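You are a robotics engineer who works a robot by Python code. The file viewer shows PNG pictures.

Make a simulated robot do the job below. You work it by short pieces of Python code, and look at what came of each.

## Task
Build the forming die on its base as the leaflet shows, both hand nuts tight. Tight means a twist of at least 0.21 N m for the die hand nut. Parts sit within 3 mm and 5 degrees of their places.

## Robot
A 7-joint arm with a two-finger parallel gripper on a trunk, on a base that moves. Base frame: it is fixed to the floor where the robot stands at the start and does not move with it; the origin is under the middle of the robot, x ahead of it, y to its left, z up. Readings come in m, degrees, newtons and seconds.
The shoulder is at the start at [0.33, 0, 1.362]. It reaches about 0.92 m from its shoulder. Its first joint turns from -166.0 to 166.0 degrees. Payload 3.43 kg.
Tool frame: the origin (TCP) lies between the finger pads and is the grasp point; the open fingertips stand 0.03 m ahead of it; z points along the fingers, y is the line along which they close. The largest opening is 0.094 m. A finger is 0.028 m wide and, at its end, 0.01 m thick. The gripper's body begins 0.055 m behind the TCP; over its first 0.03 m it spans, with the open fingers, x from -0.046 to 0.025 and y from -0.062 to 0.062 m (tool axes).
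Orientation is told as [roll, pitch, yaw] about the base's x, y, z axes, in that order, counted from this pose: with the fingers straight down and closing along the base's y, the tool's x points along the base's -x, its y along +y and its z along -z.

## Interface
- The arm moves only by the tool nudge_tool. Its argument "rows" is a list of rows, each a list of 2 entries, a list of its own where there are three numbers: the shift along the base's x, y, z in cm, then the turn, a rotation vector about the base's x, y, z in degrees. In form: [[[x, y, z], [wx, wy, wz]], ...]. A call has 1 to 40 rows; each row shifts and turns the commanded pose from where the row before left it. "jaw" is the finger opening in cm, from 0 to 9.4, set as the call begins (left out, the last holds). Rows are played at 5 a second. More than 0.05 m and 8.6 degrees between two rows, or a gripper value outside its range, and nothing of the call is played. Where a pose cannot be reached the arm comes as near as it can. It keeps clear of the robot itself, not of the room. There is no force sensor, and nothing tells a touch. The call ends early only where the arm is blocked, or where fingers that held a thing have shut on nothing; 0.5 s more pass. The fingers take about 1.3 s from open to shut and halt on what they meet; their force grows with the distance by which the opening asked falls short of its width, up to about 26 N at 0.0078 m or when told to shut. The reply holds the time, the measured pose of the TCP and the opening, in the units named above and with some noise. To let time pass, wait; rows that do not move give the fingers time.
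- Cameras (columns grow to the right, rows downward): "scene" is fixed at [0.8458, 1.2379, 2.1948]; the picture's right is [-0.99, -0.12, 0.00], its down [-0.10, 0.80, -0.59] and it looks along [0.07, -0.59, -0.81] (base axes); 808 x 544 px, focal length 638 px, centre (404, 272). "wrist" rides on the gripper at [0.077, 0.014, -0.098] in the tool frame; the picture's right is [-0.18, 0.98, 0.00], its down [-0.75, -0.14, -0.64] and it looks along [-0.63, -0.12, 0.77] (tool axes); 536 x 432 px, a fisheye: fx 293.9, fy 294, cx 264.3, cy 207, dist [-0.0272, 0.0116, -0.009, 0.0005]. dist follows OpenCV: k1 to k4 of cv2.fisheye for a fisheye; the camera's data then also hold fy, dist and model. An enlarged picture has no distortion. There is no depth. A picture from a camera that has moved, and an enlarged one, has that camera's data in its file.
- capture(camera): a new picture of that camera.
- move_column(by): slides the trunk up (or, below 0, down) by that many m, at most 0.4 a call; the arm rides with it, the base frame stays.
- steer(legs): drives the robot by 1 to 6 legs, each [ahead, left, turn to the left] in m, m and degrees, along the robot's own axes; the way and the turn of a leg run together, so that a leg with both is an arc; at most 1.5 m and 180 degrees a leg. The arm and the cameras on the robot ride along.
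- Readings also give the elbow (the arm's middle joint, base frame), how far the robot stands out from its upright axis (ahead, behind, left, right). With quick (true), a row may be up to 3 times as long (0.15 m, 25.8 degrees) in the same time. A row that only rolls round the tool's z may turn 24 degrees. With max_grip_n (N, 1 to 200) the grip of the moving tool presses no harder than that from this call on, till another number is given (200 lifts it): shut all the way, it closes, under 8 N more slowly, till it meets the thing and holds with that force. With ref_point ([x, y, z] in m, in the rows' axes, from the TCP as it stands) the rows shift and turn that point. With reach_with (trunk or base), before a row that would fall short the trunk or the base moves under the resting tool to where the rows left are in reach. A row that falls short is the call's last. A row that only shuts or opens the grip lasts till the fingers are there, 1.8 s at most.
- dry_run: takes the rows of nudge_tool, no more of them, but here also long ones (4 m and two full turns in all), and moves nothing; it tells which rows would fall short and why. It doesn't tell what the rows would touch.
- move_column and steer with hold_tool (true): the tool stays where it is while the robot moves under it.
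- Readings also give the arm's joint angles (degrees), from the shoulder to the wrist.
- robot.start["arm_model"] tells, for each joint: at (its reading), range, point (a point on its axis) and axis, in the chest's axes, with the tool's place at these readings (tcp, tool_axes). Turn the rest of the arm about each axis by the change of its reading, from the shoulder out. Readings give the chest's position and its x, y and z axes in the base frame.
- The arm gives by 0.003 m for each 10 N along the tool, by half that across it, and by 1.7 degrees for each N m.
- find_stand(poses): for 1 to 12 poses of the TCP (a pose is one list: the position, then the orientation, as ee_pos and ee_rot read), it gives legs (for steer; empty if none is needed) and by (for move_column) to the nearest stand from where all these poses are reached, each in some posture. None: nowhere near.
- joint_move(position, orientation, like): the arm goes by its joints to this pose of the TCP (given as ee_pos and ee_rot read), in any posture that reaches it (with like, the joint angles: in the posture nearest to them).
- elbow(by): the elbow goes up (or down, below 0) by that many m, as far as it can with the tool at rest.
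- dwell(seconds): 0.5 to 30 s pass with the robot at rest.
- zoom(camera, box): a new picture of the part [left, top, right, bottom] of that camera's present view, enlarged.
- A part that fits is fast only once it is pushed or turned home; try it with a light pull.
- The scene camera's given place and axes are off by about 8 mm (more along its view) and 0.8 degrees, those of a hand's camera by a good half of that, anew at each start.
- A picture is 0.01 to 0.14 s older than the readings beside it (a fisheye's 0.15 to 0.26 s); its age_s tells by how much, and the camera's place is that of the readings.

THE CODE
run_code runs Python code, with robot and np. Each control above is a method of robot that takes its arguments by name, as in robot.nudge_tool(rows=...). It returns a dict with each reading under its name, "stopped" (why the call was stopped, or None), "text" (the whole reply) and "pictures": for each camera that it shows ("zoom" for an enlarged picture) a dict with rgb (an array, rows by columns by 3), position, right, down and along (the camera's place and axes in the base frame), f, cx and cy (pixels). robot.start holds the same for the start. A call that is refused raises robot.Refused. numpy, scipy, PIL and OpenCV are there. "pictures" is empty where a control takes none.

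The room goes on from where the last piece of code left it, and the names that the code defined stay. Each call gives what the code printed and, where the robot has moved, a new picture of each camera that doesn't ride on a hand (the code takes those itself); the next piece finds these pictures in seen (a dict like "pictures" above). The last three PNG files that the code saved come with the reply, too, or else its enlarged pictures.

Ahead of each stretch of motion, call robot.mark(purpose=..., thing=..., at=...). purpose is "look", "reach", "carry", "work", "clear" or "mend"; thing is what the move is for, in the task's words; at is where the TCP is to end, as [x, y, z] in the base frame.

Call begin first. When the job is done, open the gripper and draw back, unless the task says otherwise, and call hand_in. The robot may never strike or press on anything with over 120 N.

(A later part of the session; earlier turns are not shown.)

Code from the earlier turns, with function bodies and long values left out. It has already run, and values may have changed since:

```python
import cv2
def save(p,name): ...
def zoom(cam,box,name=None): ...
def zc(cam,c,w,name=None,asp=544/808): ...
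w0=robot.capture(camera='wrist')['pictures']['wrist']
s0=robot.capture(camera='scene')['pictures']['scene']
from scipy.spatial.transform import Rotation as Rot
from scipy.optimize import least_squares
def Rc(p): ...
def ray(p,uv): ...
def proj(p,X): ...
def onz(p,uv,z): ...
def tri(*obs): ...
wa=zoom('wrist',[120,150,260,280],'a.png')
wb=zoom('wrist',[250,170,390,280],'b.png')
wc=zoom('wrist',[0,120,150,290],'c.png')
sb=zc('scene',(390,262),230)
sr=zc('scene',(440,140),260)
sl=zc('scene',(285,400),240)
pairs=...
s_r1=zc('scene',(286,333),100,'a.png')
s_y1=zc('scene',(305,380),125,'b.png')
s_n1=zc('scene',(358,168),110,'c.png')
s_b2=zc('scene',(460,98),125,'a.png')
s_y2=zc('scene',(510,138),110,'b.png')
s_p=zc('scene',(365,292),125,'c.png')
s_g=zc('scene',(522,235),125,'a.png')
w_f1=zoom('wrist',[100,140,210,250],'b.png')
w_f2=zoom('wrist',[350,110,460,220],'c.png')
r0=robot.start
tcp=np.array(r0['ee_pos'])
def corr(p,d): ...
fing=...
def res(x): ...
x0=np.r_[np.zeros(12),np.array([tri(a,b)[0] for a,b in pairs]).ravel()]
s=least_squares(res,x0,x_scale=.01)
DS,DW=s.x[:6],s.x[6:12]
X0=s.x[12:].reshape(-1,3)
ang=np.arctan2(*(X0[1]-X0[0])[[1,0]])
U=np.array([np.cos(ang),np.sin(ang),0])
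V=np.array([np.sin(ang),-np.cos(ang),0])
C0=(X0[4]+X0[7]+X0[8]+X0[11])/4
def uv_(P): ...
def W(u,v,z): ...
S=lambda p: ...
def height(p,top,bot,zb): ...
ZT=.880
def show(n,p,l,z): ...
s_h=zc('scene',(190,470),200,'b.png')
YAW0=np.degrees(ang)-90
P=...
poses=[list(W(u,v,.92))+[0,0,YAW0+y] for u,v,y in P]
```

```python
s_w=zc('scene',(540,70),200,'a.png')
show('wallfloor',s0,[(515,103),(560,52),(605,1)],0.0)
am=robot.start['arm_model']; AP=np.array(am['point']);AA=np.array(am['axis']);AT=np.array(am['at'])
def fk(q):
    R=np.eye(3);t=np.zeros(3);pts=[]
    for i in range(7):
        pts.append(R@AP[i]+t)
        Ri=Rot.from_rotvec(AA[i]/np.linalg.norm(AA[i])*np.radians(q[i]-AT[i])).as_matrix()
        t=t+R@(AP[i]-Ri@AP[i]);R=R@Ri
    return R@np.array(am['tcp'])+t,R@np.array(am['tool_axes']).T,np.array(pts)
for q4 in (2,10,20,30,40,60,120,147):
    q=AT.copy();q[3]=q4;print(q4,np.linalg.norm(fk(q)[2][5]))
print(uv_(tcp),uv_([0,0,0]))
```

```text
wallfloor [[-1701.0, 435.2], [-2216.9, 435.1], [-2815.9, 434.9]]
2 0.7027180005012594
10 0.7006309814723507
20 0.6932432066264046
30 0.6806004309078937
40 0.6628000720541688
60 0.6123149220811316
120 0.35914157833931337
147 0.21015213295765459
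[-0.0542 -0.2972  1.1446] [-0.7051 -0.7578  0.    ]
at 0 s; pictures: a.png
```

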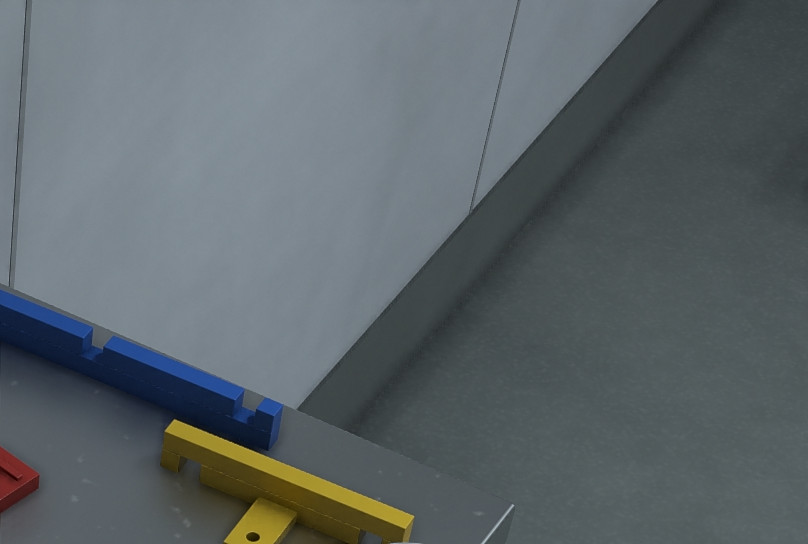

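```python
show('skirt foot',s_w,[(345,428),(530,218),(718,3)],0.0)
for z in (.08,.1,.12): show('skirt top',s_w,[(298,410),(470,215),(656,2)],z)
# pick head: its axis is above the foot plate's centre line
show('foot',s_h,[(604,327),(559,332),(398,524),(527,268),(323,505)],.888)
for z in (.96,.98,1.0,1.02,1.04): show('head %.2f'%z,s_h,[(522,120),(173,514),(608,143),(524,80),(338,290)],z)
```

```text
skirt foot [[-1693.2, 370.5], [-2214.7, 365.9], [-2835.9, 362.0]]
skirt top [[-1599.4, 399.6], [-2066.4, 399.6], [-2656.0, 401.8]]
skirt top [[-1576.9, 390.4], [-2039.4, 390.4], [-2623.5, 392.7]]
skirt top [[-1554.4, 381.3], [-2012.5, 381.3], [-2590.9, 383.5]]
foot [[637.7, -70.7], [652.2, -53.9], [762.8, -53.8], [637.8, -18.2], [777.0, -17.8]]
head 0.96 [[593.0, 5.2], [818.0, 5.1], [577.6, -37.9], [577.3, 19.0], [704.0, 18.3]]
head 0.98 [[596.0, -4.0], [817.3, -4.2], [580.8, -46.5], [580.5, 9.5], [705.1, 8.8]]
head 1.00 [[598.9, -13.3], [816.6, -13.5], [584.1, -55.1], [583.7, -0.0], [706.3, -0.7]]
head 1.02 [[601.9, -22.6], [815.9, -22.8], [587.3, -63.6], [586.9, -9.5], [707.4, -10.2]]
head 1.04 [[604.8, -31.9], [815.2, -32.1], [590.5, -72.2], [590.1, -19.0], [708.6, -19.7]]
at 0 s; pictures: none, as the robot has not moved
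```

```python
def brief(r):
    global last
    last=r
    print('t',r['t'],'stop',r['stopped'],'uvz',(uv_(r['ee_pos'])*1000).round(1),'rot',r['ee_rot'],'grip',r['grip_width'],'q',r['joint angles'],'elbow',uv_(r['elbow']).round(3),'chest',uv_(r['chest position']).round(3))
    return r
th=np.radians(YAW0); D=W(-.32,-.66,0)[:2]
M=np.array([[np.sin(th),-(1-np.cos(th))],[1-np.cos(th),np.sin(th)]])/th
al=np.linalg.solve(M,D); print(D,al)
robot.mark(purpose='reach',thing='first red die plate',at=W(.05,.046,1.145).tolist())
r=brief(robot.steer(legs=[[float(al[0]),float(al[1]),float(YAW0)]])); print(r['text'],r['pictures'].keys())
w1=robot.capture(camera='wrist')['pictures']['wrist']; save(w1,'a.png'); print(w1['position'],w1['right'])
```

```text
[0.2621 0.2987] [0.1868 0.3549]
t 3.3 stop None uvz [  55.6   40.6 1145.4] rot [-0.1, -0.1, -26.6] grip 0.094 q [-88.2, 80.2, 79.8, 84.1, -79.1, -99.0, 5.8] elbow [ 0.047 -0.285  1.305] chest [-0.318 -0.331  1.363]
t: 3.3
ee_pos: [1.0568, 0.3149, 1.1454]
ee_rot: [-0.1, -0.1, -26.6]
grip_width: 0.094
joint angles: [-88.2, 80.2, 79.8, 84.1, -79.1, -99.0, 5.8]
elbow: [0.7631, 0.4548, 1.3046]
trunk travel left (down, up): [-0.558, 0.052]
robot x, y, heading: [0.2598, 0.2979, -26.6]
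stands out: [0.752, 0.45, 0.476, 0.309]
chest position: [0.5565, 0.1511, 1.3627]
chest axes: [[0.8943, -0.4474, -0.0003], [0.4474, 0.8943, -0.0003], [0.0004, 0.0001, 1.0]] dict_keys([])
[0.9959 0.3627 1.2424] [ 0.6052  0.7961 -0.0009]
at 3 s; pictures: scene, a.png
```

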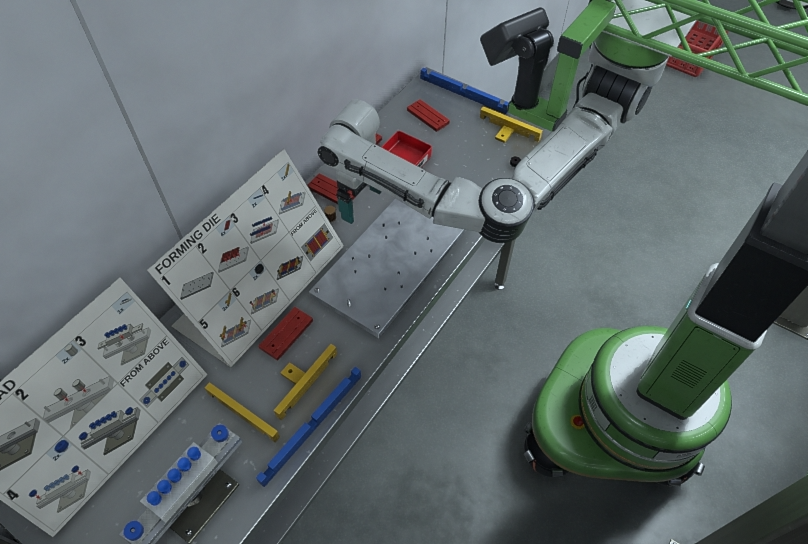

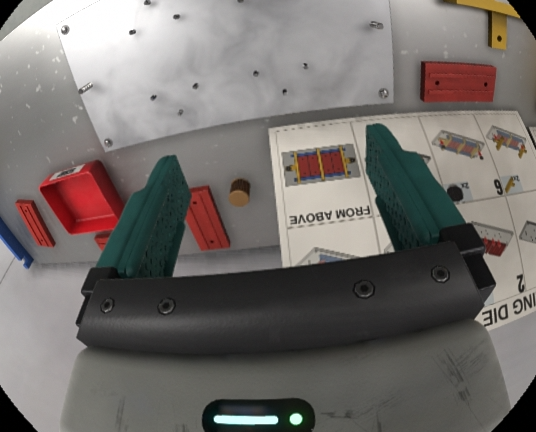

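```python
Wc=lambda p:corr(p,DW)
def wz(w,P,size=80,name=None):
    c=proj(Wc(w),P)[0]; h=size/2
    c=np.clip(c,[h,h],[536-h,432-h])
    return zoom('wrist',[c[0]-h,c[1]-h,c[0]+h,c[1]+h],name)
w1a=wz(w1,W(.065,.055,.9),80,'a.png'); w1b=zoom('wrist',[275,115,375,215],'b.png'); w1c=wz(w1,W(.18,0,.91),50,'c.png')
print(proj(Wc(w1a),[W(.0365,.045,.9035),W(.0938,.045,.9035),W(.0655,.0737,.9035)]),w1a['f'],w1c['f'])
```

```text
[[116.9705 272.442 ]
 [397.1322 218.0556]
 [276.6099 389.4858]] 1515.6 1553.2
at 3 s; pictures: a.png, b.png, c.png
```

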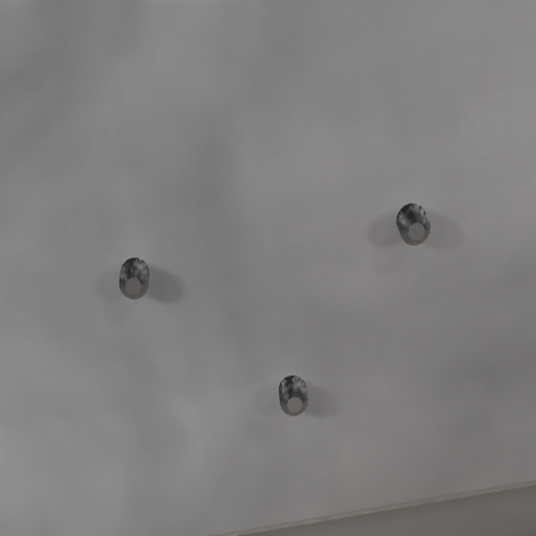

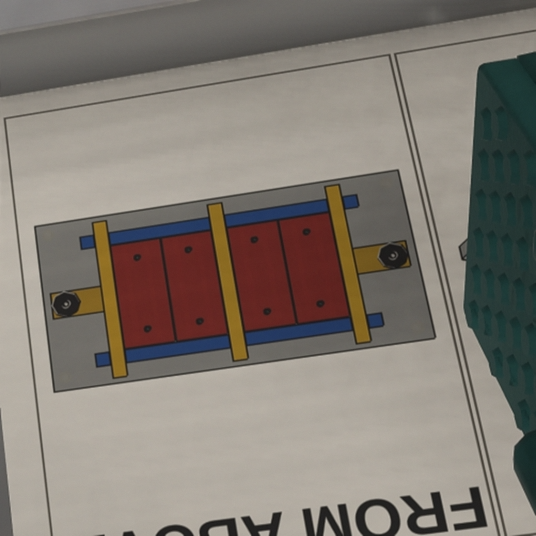

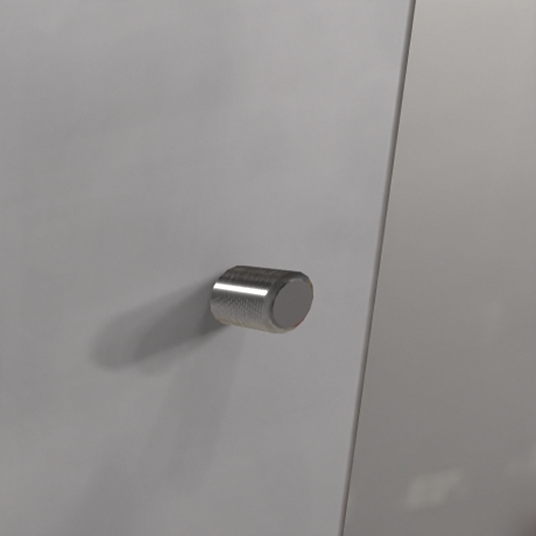

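```python
LM={}
for i,u in enumerate((-.0938,-.0365,.0365,.0938)):
    for j,v in (('n',-.045),('f',.045)): LM['p%d%s'%(i,j)]=W(u,v,.9035)
for i,u in ((0,-.0655),(1,.0655)):
    for j,v in (('n',-.0737),('f',.0737)): LM['pb%d%s'%(i,j)]=W(u,v,.9035)
for n,(u,v) in dict(r1a=(.2729,.0794),r1b=(.3625,.0796),r2a=(-.096,.2243),r2b=(-.0948,.3135),r3a=(-.2328,.3074),r3b=(-.3225,.3032),r4a=(-.4894,.1752),r4b=(-.5094,.2625)).items(): LM[n]=W(u,v,.894)
def cc(p): return S(p) if p['rgb'].shape[1]==808 else Wc(p)
def detect(p,P,kind,rad=.009,thr=None):
    q=cc(p); c=proj(q,P)[0]
    ring=proj(q,[P+rad*np.array([np.cos(a),np.sin(a),0]) for a in np.linspace(0,6.28,12)]); h=int(np.abs(ring-c).max()*1.25)+2
    x0,y0=int(c[0])-h,int(c[1])-h; H,Wd=p['rgb'].shape[:2]
    if c[0]<h*.5 or c[1]<h*.5 or c[0]>Wd-h*.5 or c[1]>H-h*.5: return None,None
    k=200/(2*h); A=np.array([[k,0,-k*x0],[0,k,-k*y0]])
    im=cv2.warpAffine(p['rgb'],A,(200,200),flags=cv2.INTER_CUBIC,borderMode=cv2.BORDER_REPLICATE); f=cv2.GaussianBlur(im.astype(np.float32),(0,0),1)
    g=f.mean(2) if kind=='pin' else (f[...,0]-f[...,2])
    bg=np.median(g); m=(g<bg*(thr or (.72 if kind=='pin' else .74))).astype(np.uint8)
    if kind=='pin': m|=(g>bg*1.25).astype(np.uint8); m=cv2.morphologyEx(m,cv2.MORPH_CLOSE,np.ones((7,7),np.uint8))
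    m=cv2.morphologyEx(m,cv2.MORPH_OPEN,cv2.getStructuringElement(cv2.MORPH_ELLIPSE,(5,5) if kind=='pin' else (21,21)))
    cs,_=cv2.findContours(m,cv2.RETR_EXTERNAL,cv2.CHAIN_APPROX_NONE); best=None
    for ct in cs:
        hl=cv2.convexHull(ct); Mo=cv2.moments(hl)
        if Mo['m00']<600 or Mo['m00']>7000: continue
        ce=np.array([Mo['m10'],Mo['m01']])/Mo['m00']; d=np.linalg.norm(ce-100)
        if best is None or d<best[0]: best=(d,ce,hl)
    im=np.clip(im*1.5,0,255).astype(np.uint8)
    if best is None: return None,im
    cv2.polylines(im,[best[2]],True,(0,255,0),1); cv2.drawMarker(im,tuple(np.round((c-[x0,y0])*k).astype(int).tolist()),(0,255,255),cv2.MARKER_CROSS,8)
    return best[1]/k+[x0,y0],im
def sheet(tiles,name,n=5):
    if not tiles: return
    t=list(tiles)
    while len(t)%n: t.append(np.zeros_like(t[0]))
    save(np.vstack([np.hstack(t[i:i+n]) for i in range(0,len(t),n)]),name)
OBS=[]
def addobs(vid,p,n,tiles,**k):
    uv,im=detect(p,LM[n],'pin' if n[0]=='p' else 'hole',**k)
    if im is not None: cv2.putText(im,vid+' '+n,(3,14),0,.5,(255,255,0),1); tiles.append(im)
    OBS[:]=[o for o in OBS if (o[0],o[2])!=(vid,n)]
    if uv is not None: OBS.append((vid,p,n,uv))
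def observe(vid,w,names,name='b.png',**k):
    tiles=[]
    for n in names:
        c=proj(Wc(w),LM[n])[0]
        if not(6<c[0]<530 and 6<c[1]<426): continue
        addobs(vid,wz(w,LM[n],70),n,tiles,**k)
    sheet(tiles,name)
PINS=[n for n in LM if n[0]=='p']
observe('w1',w1,PINS+['r1a','r1b','r2a','r2b','r4a','r4b'],'a.png')
tiles=[]
for p,ns in ((wa,['p0n','p0f','p1n','p1f','pb0n','pb0f']),(wb,['p2n','p3n','pb1n']),(wc,['r4a','r4b'])):
    for n in ns: addobs('w0',p,n,tiles)
sheet(tiles,'b.png'); tiles=[]
for n in LM: addobs('s',zc('scene',proj(S(s0),LM[n])[0],134),n,tiles)
sheet(tiles,'c.png')
```

```text
at 3 s; pictures: a.png, b.png, c.png
```

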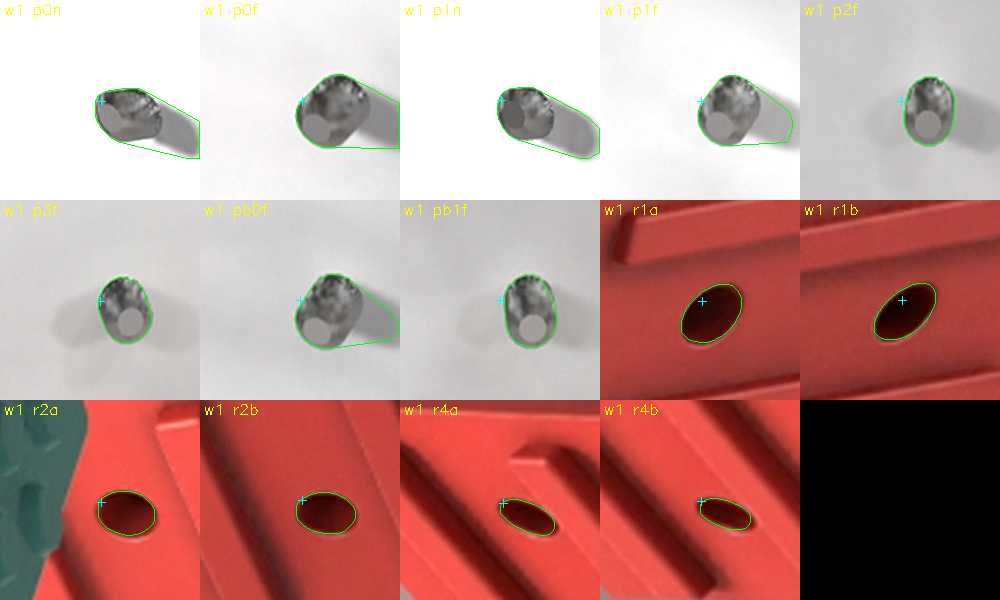

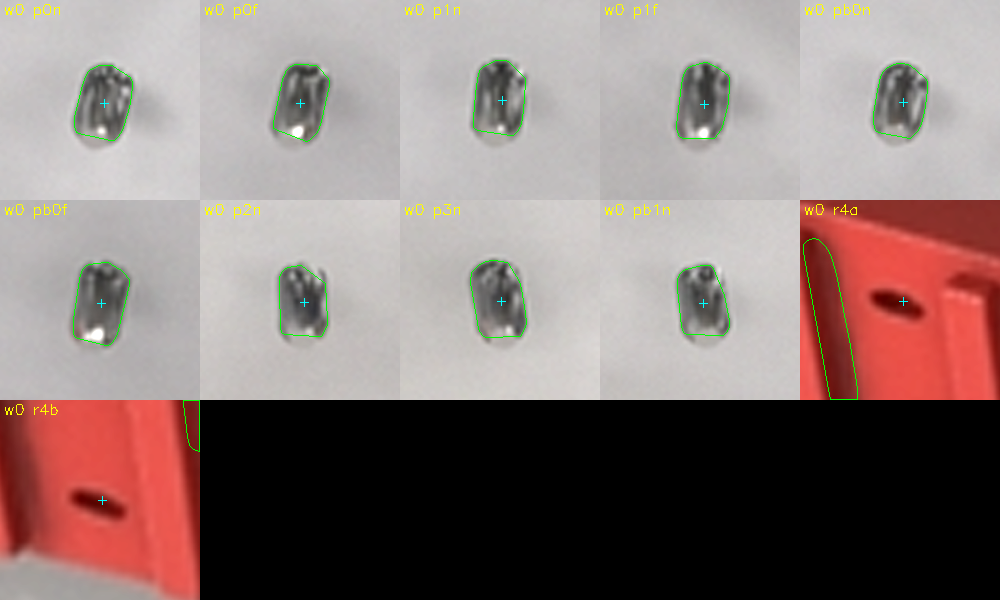

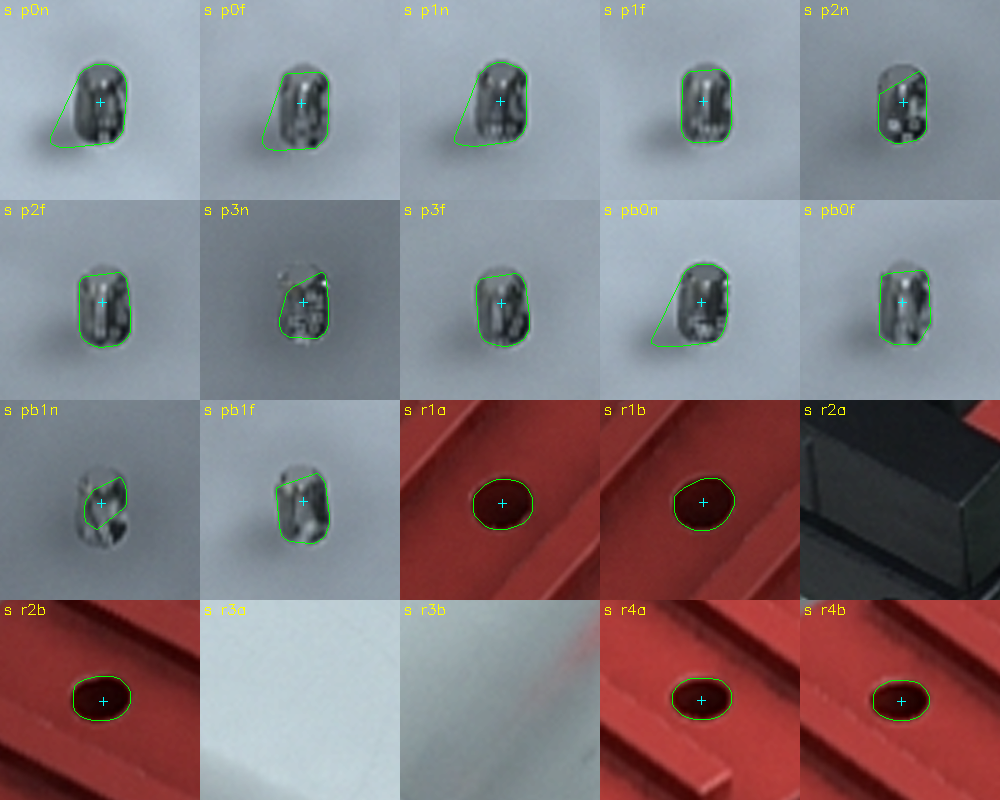

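```python
from scipy.ndimage import map_coordinates
from scipy.optimize import minimize
def circ(P,r,n=48): a=np.linspace(0,2*np.pi,n,endpoint=False); return np.asarray(P)+r*np.stack([np.cos(a),np.sin(a),0*a],1)
def resamp(poly,n=64):
    poly=cv2.convexHull(poly.astype(np.float32))[:,0].astype(float); poly=np.vstack([poly,poly[:1]])
    d=np.r_[0,np.cumsum(np.linalg.norm(np.diff(poly,axis=0),axis=1))]; t=np.linspace(0,d[-1],n,endpoint=False)
    q=np.stack([np.interp(t,d,poly[:,0]),np.interp(t,d,poly[:,1])],1); tg=np.roll(q,-1,0)-np.roll(q,1,0); nn=np.stack([tg[:,1],-tg[:,0]],1); nn/=np.linalg.norm(nn,axis=1)[:,None]
    if ((q-q.mean(0))*nn).sum()<0: nn=-nn
    return q,nn
Z=np.array([0,0,1.]); PM=dict(r=.003,rt=.0017,h=.010,hc=.0025); HR=.00375
def model(q,P,kind):
    if kind=='pin':
        h=PM['h']; top=proj(q,circ(P+Z*h/2,PM['rt']))
        return [resamp(np.vstack([proj(q,circ(P-Z*h/2,PM['r'])),proj(q,circ(P+Z*(h/2-PM['hc']),PM['r'])),top]))+(1,),resamp(top,24)+(0,)]
    if kind=='hole': return [resamp(proj(q,circ(P,HR)))+(1,)]
    return [resamp(proj(q,circ(P,kind[0])))+(kind[1],)]
def detect(p,P,kind,rad=.009,srch=45,ret=False):
    q=cc(p); c=proj(q,P)[0]
    h=int(np.abs(proj(q,circ(P,rad))-c).max()*1.25)+2
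    x0,y0=int(c[0])-h,int(c[1])-h; H,Wd=p['rgb'].shape[:2]
    if c[0]<h*.4 or c[1]<h*.4 or c[0]>Wd-h*.4 or c[1]>H-h*.4: return None,None
    k=200/(2*h); A=np.array([[k,0,-k*x0],[0,k,-k*y0]])
    im=cv2.warpAffine(p['rgb'],A,(200,200),flags=cv2.INTER_CUBIC,borderMode=cv2.BORDER_REPLICATE); f=cv2.GaussianBlur(im.astype(np.float32),(0,0),1.3)
    g=f.mean(2) if kind!='hole' else (f[...,0]-f[...,2])
    gy,gx=np.gradient(g); md=[((a-[x0,y0])*k,n,sg) for a,n,sg in model(q,P,kind)]
    def score(sh):
        sh=np.atleast_2d(sh); t=0
        for a,n,sg in md:
            pp=a[None]+sh[:,None]; co=[pp[...,1],pp[...,0]]
            d=map_coordinates(gx,co,order=1)*n[:,0]+map_coordinates(gy,co,order=1)*n[:,1]
            t=t+((np.maximum(d,-.3*d) if sg else np.abs(d))**.7).sum(1)
        return t
    G=np.stack(np.meshgrid(*[np.arange(-srch,srch+1,1.5)]*2),-1).reshape(-1,2); b=G[np.argmax(score(G))]
    G=b+np.stack(np.meshgrid(*[np.arange(-2,2.01,.2)]*2),-1).reshape(-1,2); sc=score(G); b=G[np.argmax(sc)]
    if ret: return sc.max()
    im=np.clip(im*min(2,170/np.median(im.max(2))),0,255).astype(np.uint8)
    for a,n,sg in md:
        for x,y in (a+b)[::2]:
            if 0<=x<199 and 0<=y<199: im[int(round(y)),int(round(x))]=(0,255,0)
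    cv2.drawMarker(im,tuple(np.round((c-[x0,y0])*k).astype(int).tolist()),(0,255,255),cv2.MARKER_CROSS,8)
    return c+b/k,im
for key,vals in (('r',[.0028,.0029,.003,.0031,.0032]),('h',[.008,.009,.0095,.010,.0105,.011,.012]),('rt',[.0015,.0016,.0017,.0018]),('hc',[.0012,.0015,.002,.0025,.003])):
    sc=[]
    for v in vals:
        PM[key]=v; sc.append(sum(detect(p,LM[n],'pin',ret=True) for vid,p,n,uv in OBS if n[0]=='p' and vid!='s'))
    PM[key]=vals[int(np.argmax(sc))]; print(key,np.round(sc),PM[key])
old=list(OBS); OBS.clear(); t1=[];t2=[]
for vid,p,n,uv in old:
    if vid=='s' and n in('r2a','r3a','r3b'): continue
    addobs(vid,p,n,t2 if vid=='s' else t1)
for n in ('r2a','r3a','r3b'): addobs('s',s_n1,n,t2)
sheet(t1,'a.png');sheet(t2,'b.png')
```

```text
r [5947. 6642. 6940. 6638. 5843.] 0.003
h [5935. 6363. 6750. 6940. 6787. 6321. 5612.] 0.01
rt [6844. 6923. 6940. 6901.] 0.0017
hc [6194. 6493. 6844. 6940. 6800.] 0.0025
at 3 s; pictures: a.png, b.png
```

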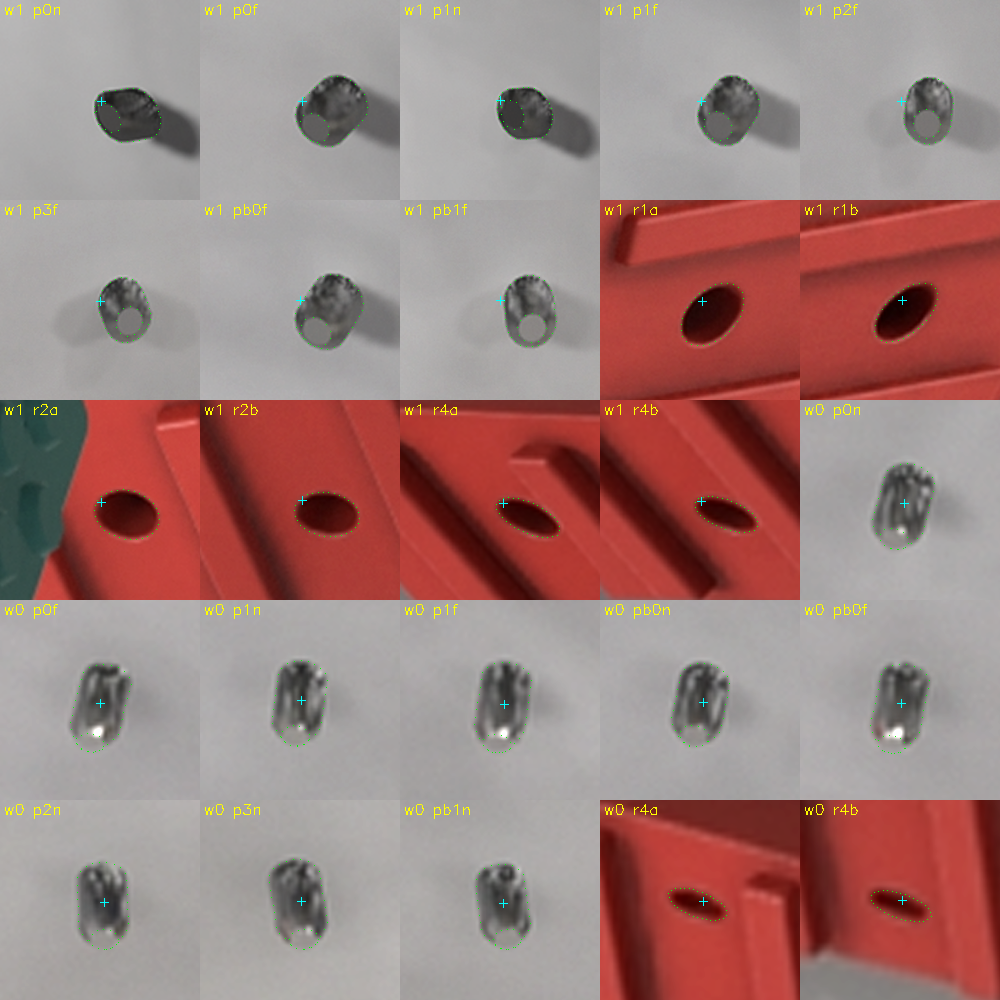

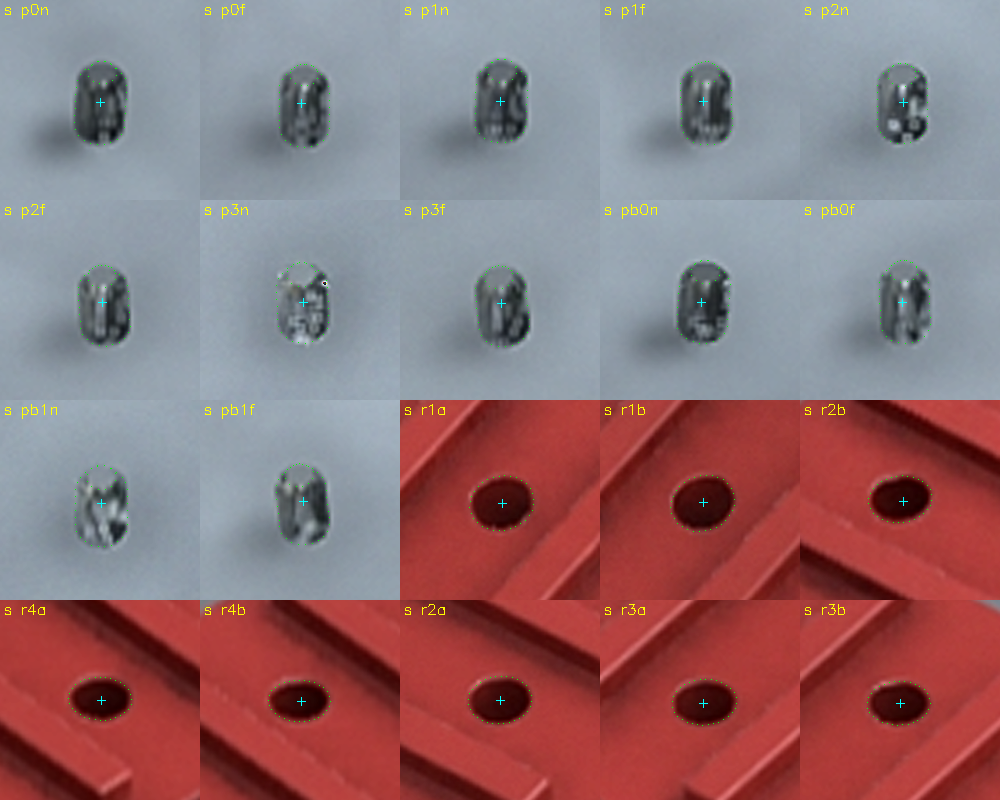

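```python
STAND={'w0':0}; CURST=1; SIGP,SIGR=.0003,.04
def wcorr(p,d,c):
    "world-frame correction: rotvec d[:3] about c, then shift d[3:]"
    q=dict(p); R=Rot.from_rotvec(d[:3]).as_matrix()
    q['position']=c+R@(p['position']-c)+d[3:]
    for k in('right','down','along'): q[k]=R@p[k]
    return q
def BA(verbose=True,usef=6):
    global DS,DW,VD,SD
    names=[n for n in LM if any(o[2]==n for o in OBS)]; vids=sorted({o[0] for o in OBS}-{'s'})
    for v in vids: STAND.setdefault(v,CURST)
    sts=sorted({STAND[v] for v in vids}-{CURST})
    N=len(OBS); Rr=np.array([Rc(o[1]) for o in OBS]); Pp=np.array([o[1]['position'] for o in OBS]); ff=np.array([o[1]['f'] for o in OBS])
    dd=np.array([[(o[3][0]-o[1]['cx'])/o[1]['f'],(o[3][1]-o[1]['cy'])/o[1]['f'],1] for o in OBS]); dd/=np.linalg.norm(dd,axis=1)[:,None]
    iss=np.array([o[0]=='s' for o in OBS]); li=np.array([names.index(o[2]) for o in OBS]); vi=np.array([vids.index(o[0]) if o[0]!='s' else -1 for o in OBS])
    si=np.array([sts.index(STAND[o[0]]) if o[0]!='s' and STAND[o[0]] in sts else -1 for o in OBS])
    dist=np.linalg.norm(np.array([LM[o[2]] for o in OBS])-Pp,axis=1); sig=np.where(iss,.00015,np.hypot(.00005,dist*.0004))
    ip=[i for i,n in enumerate(names) if n[0]=='p']; ir=[i for i,n in enumerate(names) if n[0]=='r']; nv=len(vids); ns=len(sts)
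    def un(x): return x[:6],x[6:12],x[12:12+6*nv].reshape(-1,6),x[12+6*nv:12+6*nv+3*ns].reshape(-1,3),x[12+6*nv+3*ns:].reshape(-1,3)
    def res(x):
        ds,dw,vd,sd,X=un(x); D=np.where(iss[:,None],ds,dw); v=np.vstack([vd,np.zeros(6)])[vi]; s_=np.vstack([sd,np.zeros(3)])[si]
        o=Pp+np.einsum('nij,nj->ni',Rr,D[:,3:])+v[:,3:]; d=Rot.from_rotvec(v[:,:3]).apply(np.einsum('nij,nj->ni',Rr,Rot.from_rotvec(D[:,:3]).apply(dd)))
        Rs=Rot.from_rotvec(np.outer(s_[:,2],Z)); o=C0+Rs.apply(o-C0)+np.c_[s_[:,:2],np.zeros(N)]; d=Rs.apply(d)
        r=[(np.cross(X[li]-o,d)/sig[:,None]).ravel(),ds[:3]/np.radians(.6),ds[3:]/[.006,.006,.012],dw[:3]/np.radians(.35),dw[3:]/.004,vd[:,:3].ravel()/np.radians(SIGR),vd[:,3:].ravel()/SIGP,(sd/[.002,.002,.002]).ravel()]
        r+=[(X[ip,2]-X[ip,2].mean())/.00005,(X[ir,2]-X[ir,2].mean())/.0001]
        r+=[(proj(corr(p,dw),P)[0]-uv)/usef for p,uv,P in fing]
        return np.concatenate(r)
    x0=np.r_[DS,DW,np.zeros(6*nv+3*ns),np.array([LM[n] for n in names]).ravel()]
    s=least_squares(res,x0,x_scale=.001,loss='soft_l1',f_scale=2.5); DS,DW,vd,sd,X=un(s.x); VD=dict(zip(vids,vd)); SD=dict(zip(sts,sd))
    sdv=np.sqrt(np.diag(np.linalg.pinv(s.jac.T@s.jac)))
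    for n,P in zip(names,X): LM[n]=P
    e=np.linalg.norm(s.fun[:3*N].reshape(-1,3),axis=1)
    print('cost',round(s.cost,1),'N',N,'bad',[(o[0],o[2],round(k,1)) for o,k in zip(OBS,e) if k>3])
    print('DS',np.degrees(DS[:3]),DS[3:]*1e3,'DW',np.degrees(DW[:3]),DW[3:]*1e3,'sd',np.degrees(sdv[6:9]).round(2),(sdv[9:12]*1e3).round(2),'lm sd',(un(sdv)[4][0]*1e3).round(2))
    print('fing',(s.fun[-8:]*usef).round(1),'stands',{k:(v*1e3).round(2).tolist() for k,v in SD.items()})
    for v in (vids if verbose else vids[-3:]): print(' ',v,np.degrees(VD[v][:3]).round(3),(VD[v][3:]*1e3).round(2))
    if verbose: print({n:(uv_(LM[n])*1e3).round(1).tolist() for n in names})
BA()
```

```text
cost 7.5 N 45 bad []
DS [-0.9244 -0.1765 -0.4848] [0.3329 2.527  1.2577] DW [-0.1954 -0.3179 -0.4093] [-3.0028  0.3237  4.0561] sd [0.08 0.13 0.15] [0.5  0.5  1.13] lm sd [0.87 0.99 1.97]
fing [-0.2 -4.   3.7  5.3 -2.2 -4.1 -2.1  3.1] stands {0: [0.12, 1.23, -0.62]}
  w0 [-0.015 -0.007 -0.001] [0.   0.03 0.11]
  w1 [0.011 0.001 0.002] [-0.   -0.03 -0.11]
{'p0n': [-91.9, -42.6, 901.3], 'p0f': [-91.6, 47.7, 901.3], 'p1n': [-34.3, -42.7, 901.3], 'p1f': [-34.0, 47.6, 901.3], 'p2n': [39.5, -42.8, 901.3], 'p2f': [39.8, 47.4, 901.3], 'p3n': [97.1, -43.0, 901.3], 'p3f': [97.4, 47.2, 901.3], 'pb0n': [-63.7, -71.7, 901.3], 'pb0f': [-63.3, 76.7, 901.3], 'pb1n': [68.7, -72.0, 901.3], 'pb1f': [69.2, 76.4, 901.3], 'r1a': [277.3, 82.0, 890.2], 'r1b': [367.6, 81.9, 890.2], 'r2a': [-94.1, 229.2, 890.2], 'r2b': [-92.8, 319.4, 890.2], 'r3a': [-232.0, 313.2, 890.2], 'r3b': [-322.2, 309.5, 890.2], 'r4a': [-491.1, 181.0, 890.2], 'r4b': [-510.8, 269.0, 890.2]}
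at 3 s; pictures: none, as the robot has not moved
```

```python
R0=np.diag([-1.,1,-1]); RTC=R0.T@Rc(w0)
def Rtool(w): return Rc(w)@RTC.T
TL=[Rtool(w0).T@(w0['position']-r0['ee_pos']),Rtool(w1).T@(w1['position']-last['ee_pos'])]
def cap(name=None):
    w=robot.capture(camera='wrist')['pictures']['wrist']
    TL.append(Rtool(w).T@(w['position']-last['ee_pos']))
    if name: save(w,name)
    P,R=tool(w); print('tool uvz',(uv_(P)*1e3).round(2),'rpy',Rot.from_matrix(R@R0.T).as_euler('xyz',degrees=True).round(2),'T',(TL[-1]*1e3).round(2))
    return w
def tool(w): R=Rtool(w); return w['position']-R@np.mean(TL,0),R
print(np.array(TL)*1e3)
robot.mark(purpose='reach',thing='first red die plate',at=((LM['r2a']+LM['r2b'])/2+[0,0,.02]).tolist())
brief(robot.move_column(by=-0.10)); w2=cap('a.png')
observe('w2',w2,PINS+['r1a','r1b','r2a','r2b','r4a','r4b'],'b.png')
```

```text
[[ 77.      14.1    -97.4   ]
 [ 75.8905  15.3729 -96.9895]]
t 5.1 stop None uvz [  56.7   40.8 1045.8] rot [-0.1, -0.1, -26.6] grip 0.094 q [-88.2, 80.1, 79.8, 84.0, -79.0, -99.0, 5.9] elbow [ 0.046 -0.288  1.205] chest [-0.318 -0.332  1.264]
tool uvz [  56.31   40.1  1045.89] rpy [ -0.01  -0.02 -26.52] T [ 77.46  14.18 -97.33]
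at 5 s; pictures: scene, a.png, b.png
```

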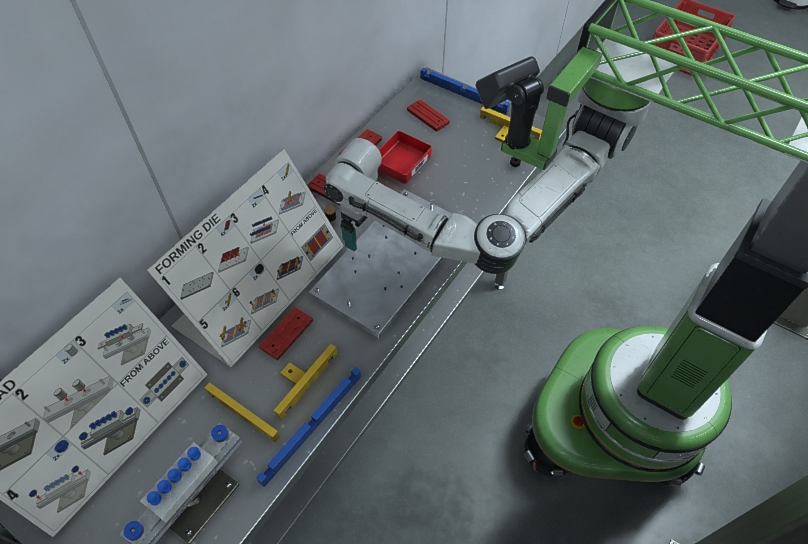

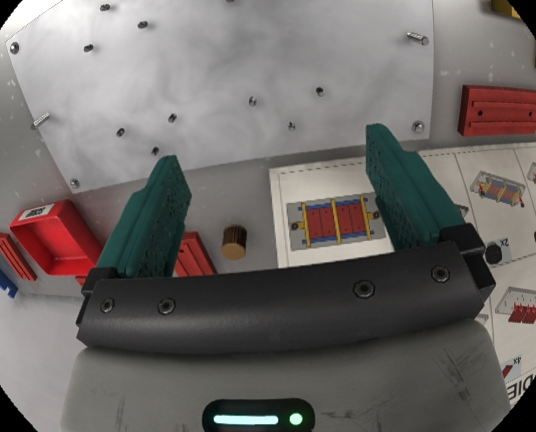

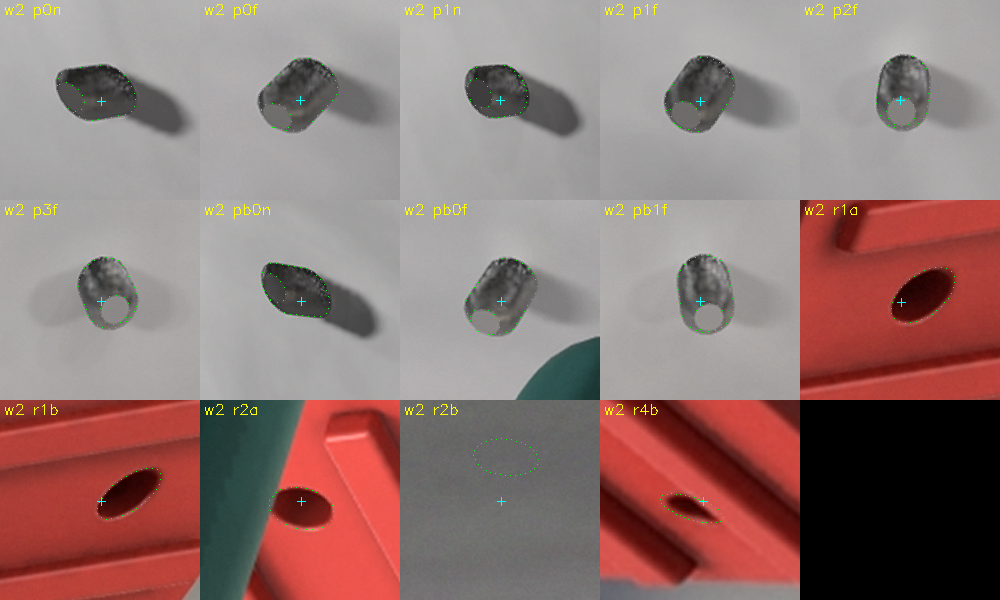

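```python
def drop(vid,*ns): OBS[:]=[o for o in OBS if not(o[0]==vid and o[2] in ns)]
drop('w2','r2b','r4b','r2a'); BA()
TC=np.array([.077,.0144,-.0977])
def tool(w): R=Rtool(w); return w['position']-R@TC,R
def Ry(rel): return Rot.from_euler('z',YAW0+rel,degrees=True).as_matrix()@R0
def relyaw(R): return Rot.from_matrix(R@R0.T).as_euler('xyz',degrees=True)[2]-YAW0
def mkrows(P0,R_0,wps):
    "wps: (pos, R, max step); rotation spread over each leg"
    rows=[]
    for P1,R1,st in wps:
        d=np.asarray(P1)-P0; rv=Rot.from_matrix(R1@R_0.T).as_rotvec(degrees=True)
        n=int(max(1,np.ceil(np.linalg.norm(d)/st),np.ceil(np.linalg.norm(rv)/8.3)))
        rows+=[[(d/n*100).tolist(),(rv/n).tolist()]]*n; P0,R_0=np.asarray(P1),R1
    return rows
CMD=list(tool(w2))
def go(wps,dry=False,**k):
    rows=mkrows(*CMD,wps)
    if dry: print(len(rows),robot.dry_run(rows=rows)['text']); return
    r=brief(robot.nudge_tool(rows=rows,**k)); CMD[:]=[np.asarray(wps[-1][0]),wps[-1][1]]
    if r['stopped']: print(r['text'])
    return r
def pair(a,b):
    "centre and the rel. yaw at which the camera-to-fingers direction runs from a to b"
    d=b-a; return (a+b)/2,np.degrees(np.arctan2(d[1],d[0]))-YAW0
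c,y=pair(LM['r2a'],LM['r2b']); print(uv_(c),y)
wp=[(W(-.085,.17,1.02),Ry(y),.04),(c+[0,0,.075],Ry(y),.035)]
go(wp,dry=True)
```

```text
cost 17.3 N 56 bad []
DS [-0.9339 -0.1995 -0.5274] [ 0.8899  0.3882 16.9574] DW [-0.221  -0.3206 -0.4326] [-3.0251  0.2739  4.0526] sd [0.07 0.13 0.15] [0.5  0.49 1.13] lm sd [0.78 0.91 1.59]
fing [ 0.1 -4.2  3.9  5.  -1.9 -4.1 -1.8  3.1] stands {0: [4.11, 1.23, -0.29]}
  w0 [-0.006 -0.018  0.003] [0.07 0.03 0.16]
  w1 [0.043 0.024 0.029] [-0.38  0.32  0.22]
  w2 [-0.035 -0.008 -0.032] [ 0.29 -0.35 -0.41]
{'p0n': [-89.7, -43.0, 905.9], 'p0f': [-89.4, 46.2, 905.9], 'p1n': [-33.0, -43.2, 905.9], 'p1f': [-32.6, 46.0, 905.9], 'p2n': [39.9, -43.3, 905.9], 'p2f': [40.3, 45.7, 905.9], 'p3n': [96.8, -43.5, 905.9], 'p3f': [97.2, 45.5, 905.9], 'pb0n': [-62.0, -71.8, 905.9], 'pb0f': [-61.4, 74.8, 905.9], 'pb1n': [68.7, -72.1, 905.9], 'pb1f': [69.4, 74.4, 905.9], 'r1a': [274.9, 79.7, 894.9], 'r1b': [364.0, 79.5, 894.9], 'r2a': [-91.7, 225.4, 894.9], 'r2b': [-90.3, 314.4, 894.9], 'r3a': [-227.8, 308.4, 894.9], 'r3b': [-316.8, 304.8, 894.9], 'r4a': [-483.8, 178.1, 894.9], 'r4b': [-503.1, 265.0, 894.9]}
[-0.091   0.2699  0.8949] 0.9163314030413545
9 every row is in reach
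at 5 s; pictures: scene
```

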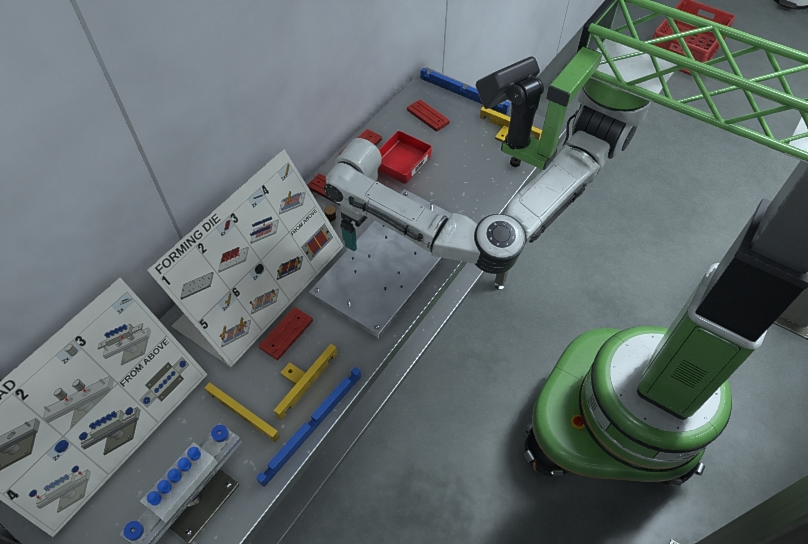

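```python
r=go(wp,jaw=7.2); print(r['pictures'].keys()); w3=cap('a.png'); print(uv_(CMD[0])*1e3,YAW0+y)
observe('w3',w3,['r2a','r2b','r3a','r3b'],'b.png')
```

```text
t 7.3 stop None uvz [-92.3 269.4 969.1] rot [-0.1, 0.3, -25.8] grip 0.0718 q [-46.8, 77.9, 79.6, 46.3, -74.2, -89.3, 1.0] elbow [-0.076 -0.061  1.192] chest [-0.318 -0.331  1.263]
dict_keys([])
tool uvz [-93.11 271.55 968.91] rpy [ -0.14   0.24 -25.89] T [ 74.89  13.53 -97.52]
[-91.0332 269.8564 969.9159] -26.10893696701995
at 7 s; pictures: scene, a.png, b.png
```

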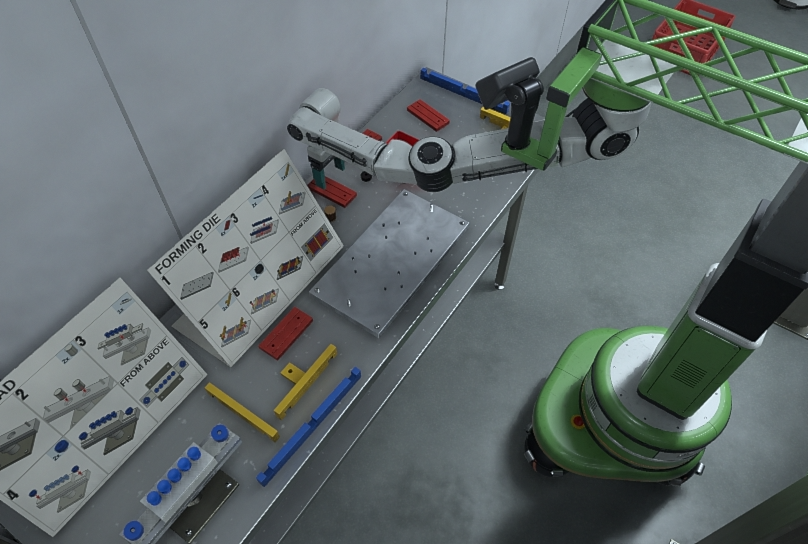

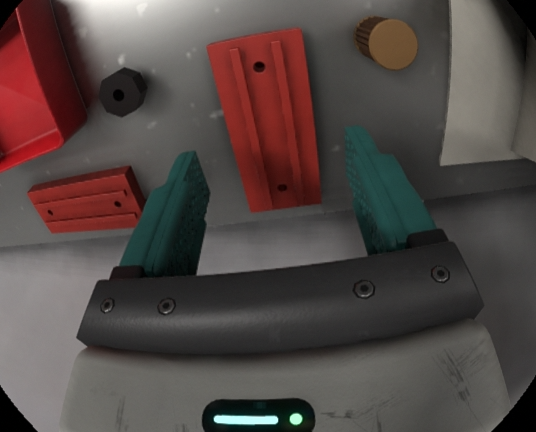

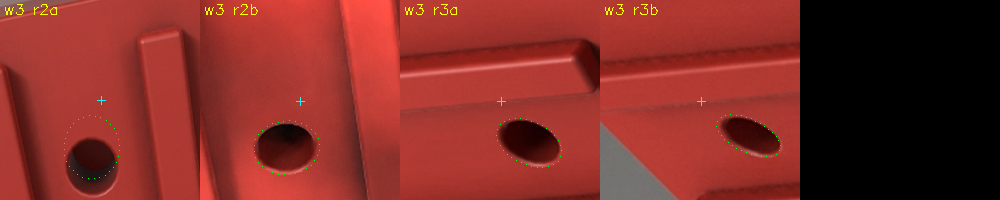

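```python
for i in range(3):
    p=robot.capture(camera='wrist')['pictures']['wrist']; print(p['position'],p['right'],p['along'],p['age_s'])
print(w3['position'],[o[1]['position'] for o in OBS if o[0]=='w3'])
HR=.0035
observe('w3',w3,['r2a','r2b','r3a','r3b'],'b.png',rad=.013,srch=60)
SIGP=.0008; BA()
d=robot.dry_run(rows=[[[0,0,0],[0,0,0]]]); print(d)
```

```text
[1.1325 0.1241 1.0669] [ 0.5951  0.8036 -0.0031] [ 0.5117 -0.3819 -0.7696] 0.238
[1.1325 0.1241 1.0669] [ 0.5951  0.8036 -0.0031] [ 0.5117 -0.3819 -0.7696] 0.238
[1.1325 0.1241 1.0669] [ 0.5951  0.8036 -0.0031] [ 0.5117 -0.3819 -0.7696] 0.238
[1.1325 0.1241 1.0669] [array([1.1325, 0.1241, 1.0669]), array([1.1325, 0.1241, 1.0669]), array([1.1325, 0.1241, 1.0669]), array([1.1325, 0.1241, 1.0669])]
cost 21.6 N 60 bad []
DS [-0.9045 -0.3282 -0.6237] [  4.3048   3.6877 -11.6364] DW [-0.249  -0.2474 -0.5289] [-3.1065  0.176   4.0716] sd [0.07 0.1  0.12] [0.46 0.49 1.13] lm sd [0.88 0.87 1.42]
fing [-0.6 -4.7  2.9  4.7 -2.1 -3.2 -2.5  3.9] stands {0: [-2.32, 0.51, -0.08]}
  w0 [-0.011  0.002 -0.001] [-0.34  0.08  0.71]
  w1 [ 0.031 -0.018  0.053] [ 0.48 -0.08  0.76]
  w2 [-0.024 -0.003 -0.017] [ 1.46 -0.91 -2.06]
  w3 [-0.003  0.015 -0.027] [-1.55  0.82  0.06]
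{'p0n': [-93.3, -41.5, 899.1], 'p0f': [-92.8, 49.6, 899.1], 'p1n': [-35.2, -41.9, 899.1], 'p1f': [-34.7, 49.3, 899.1], 'p2n': [39.2, -42.2, 899.1], 'p2f': [39.9, 48.8, 899.1], 'p3n': [97.4, -42.6, 899.1], 'p3f': [98.0, 48.5, 899.1], 'pb0n': [-64.9, -71.0, 899.1], 'pb0f': [-64.0, 78.9, 899.1], 'pb1n': [68.6, -71.7, 899.1], 'pb1f': [69.7, 78.1, 899.1], 'r1a': [279.8, 83.0, 887.8], 'r1b': [370.9, 82.6, 887.7], 'r2a': [-94.9, 233.0, 887.7], 'r2b': [-93.2, 324.2, 887.8], 'r3a': [-233.8, 318.4, 887.8], 'r3b': [-324.8, 315.0, 887.7], 'r4a': [-495.8, 185.7, 887.7], 'r4b': [-515.4, 274.7, 887.8]}
{'stopped': None, 'text': 'every row is in reach', 'every row is in reach': '', 'pictures': {}}
at 7 s; pictures: scene, b.png
```

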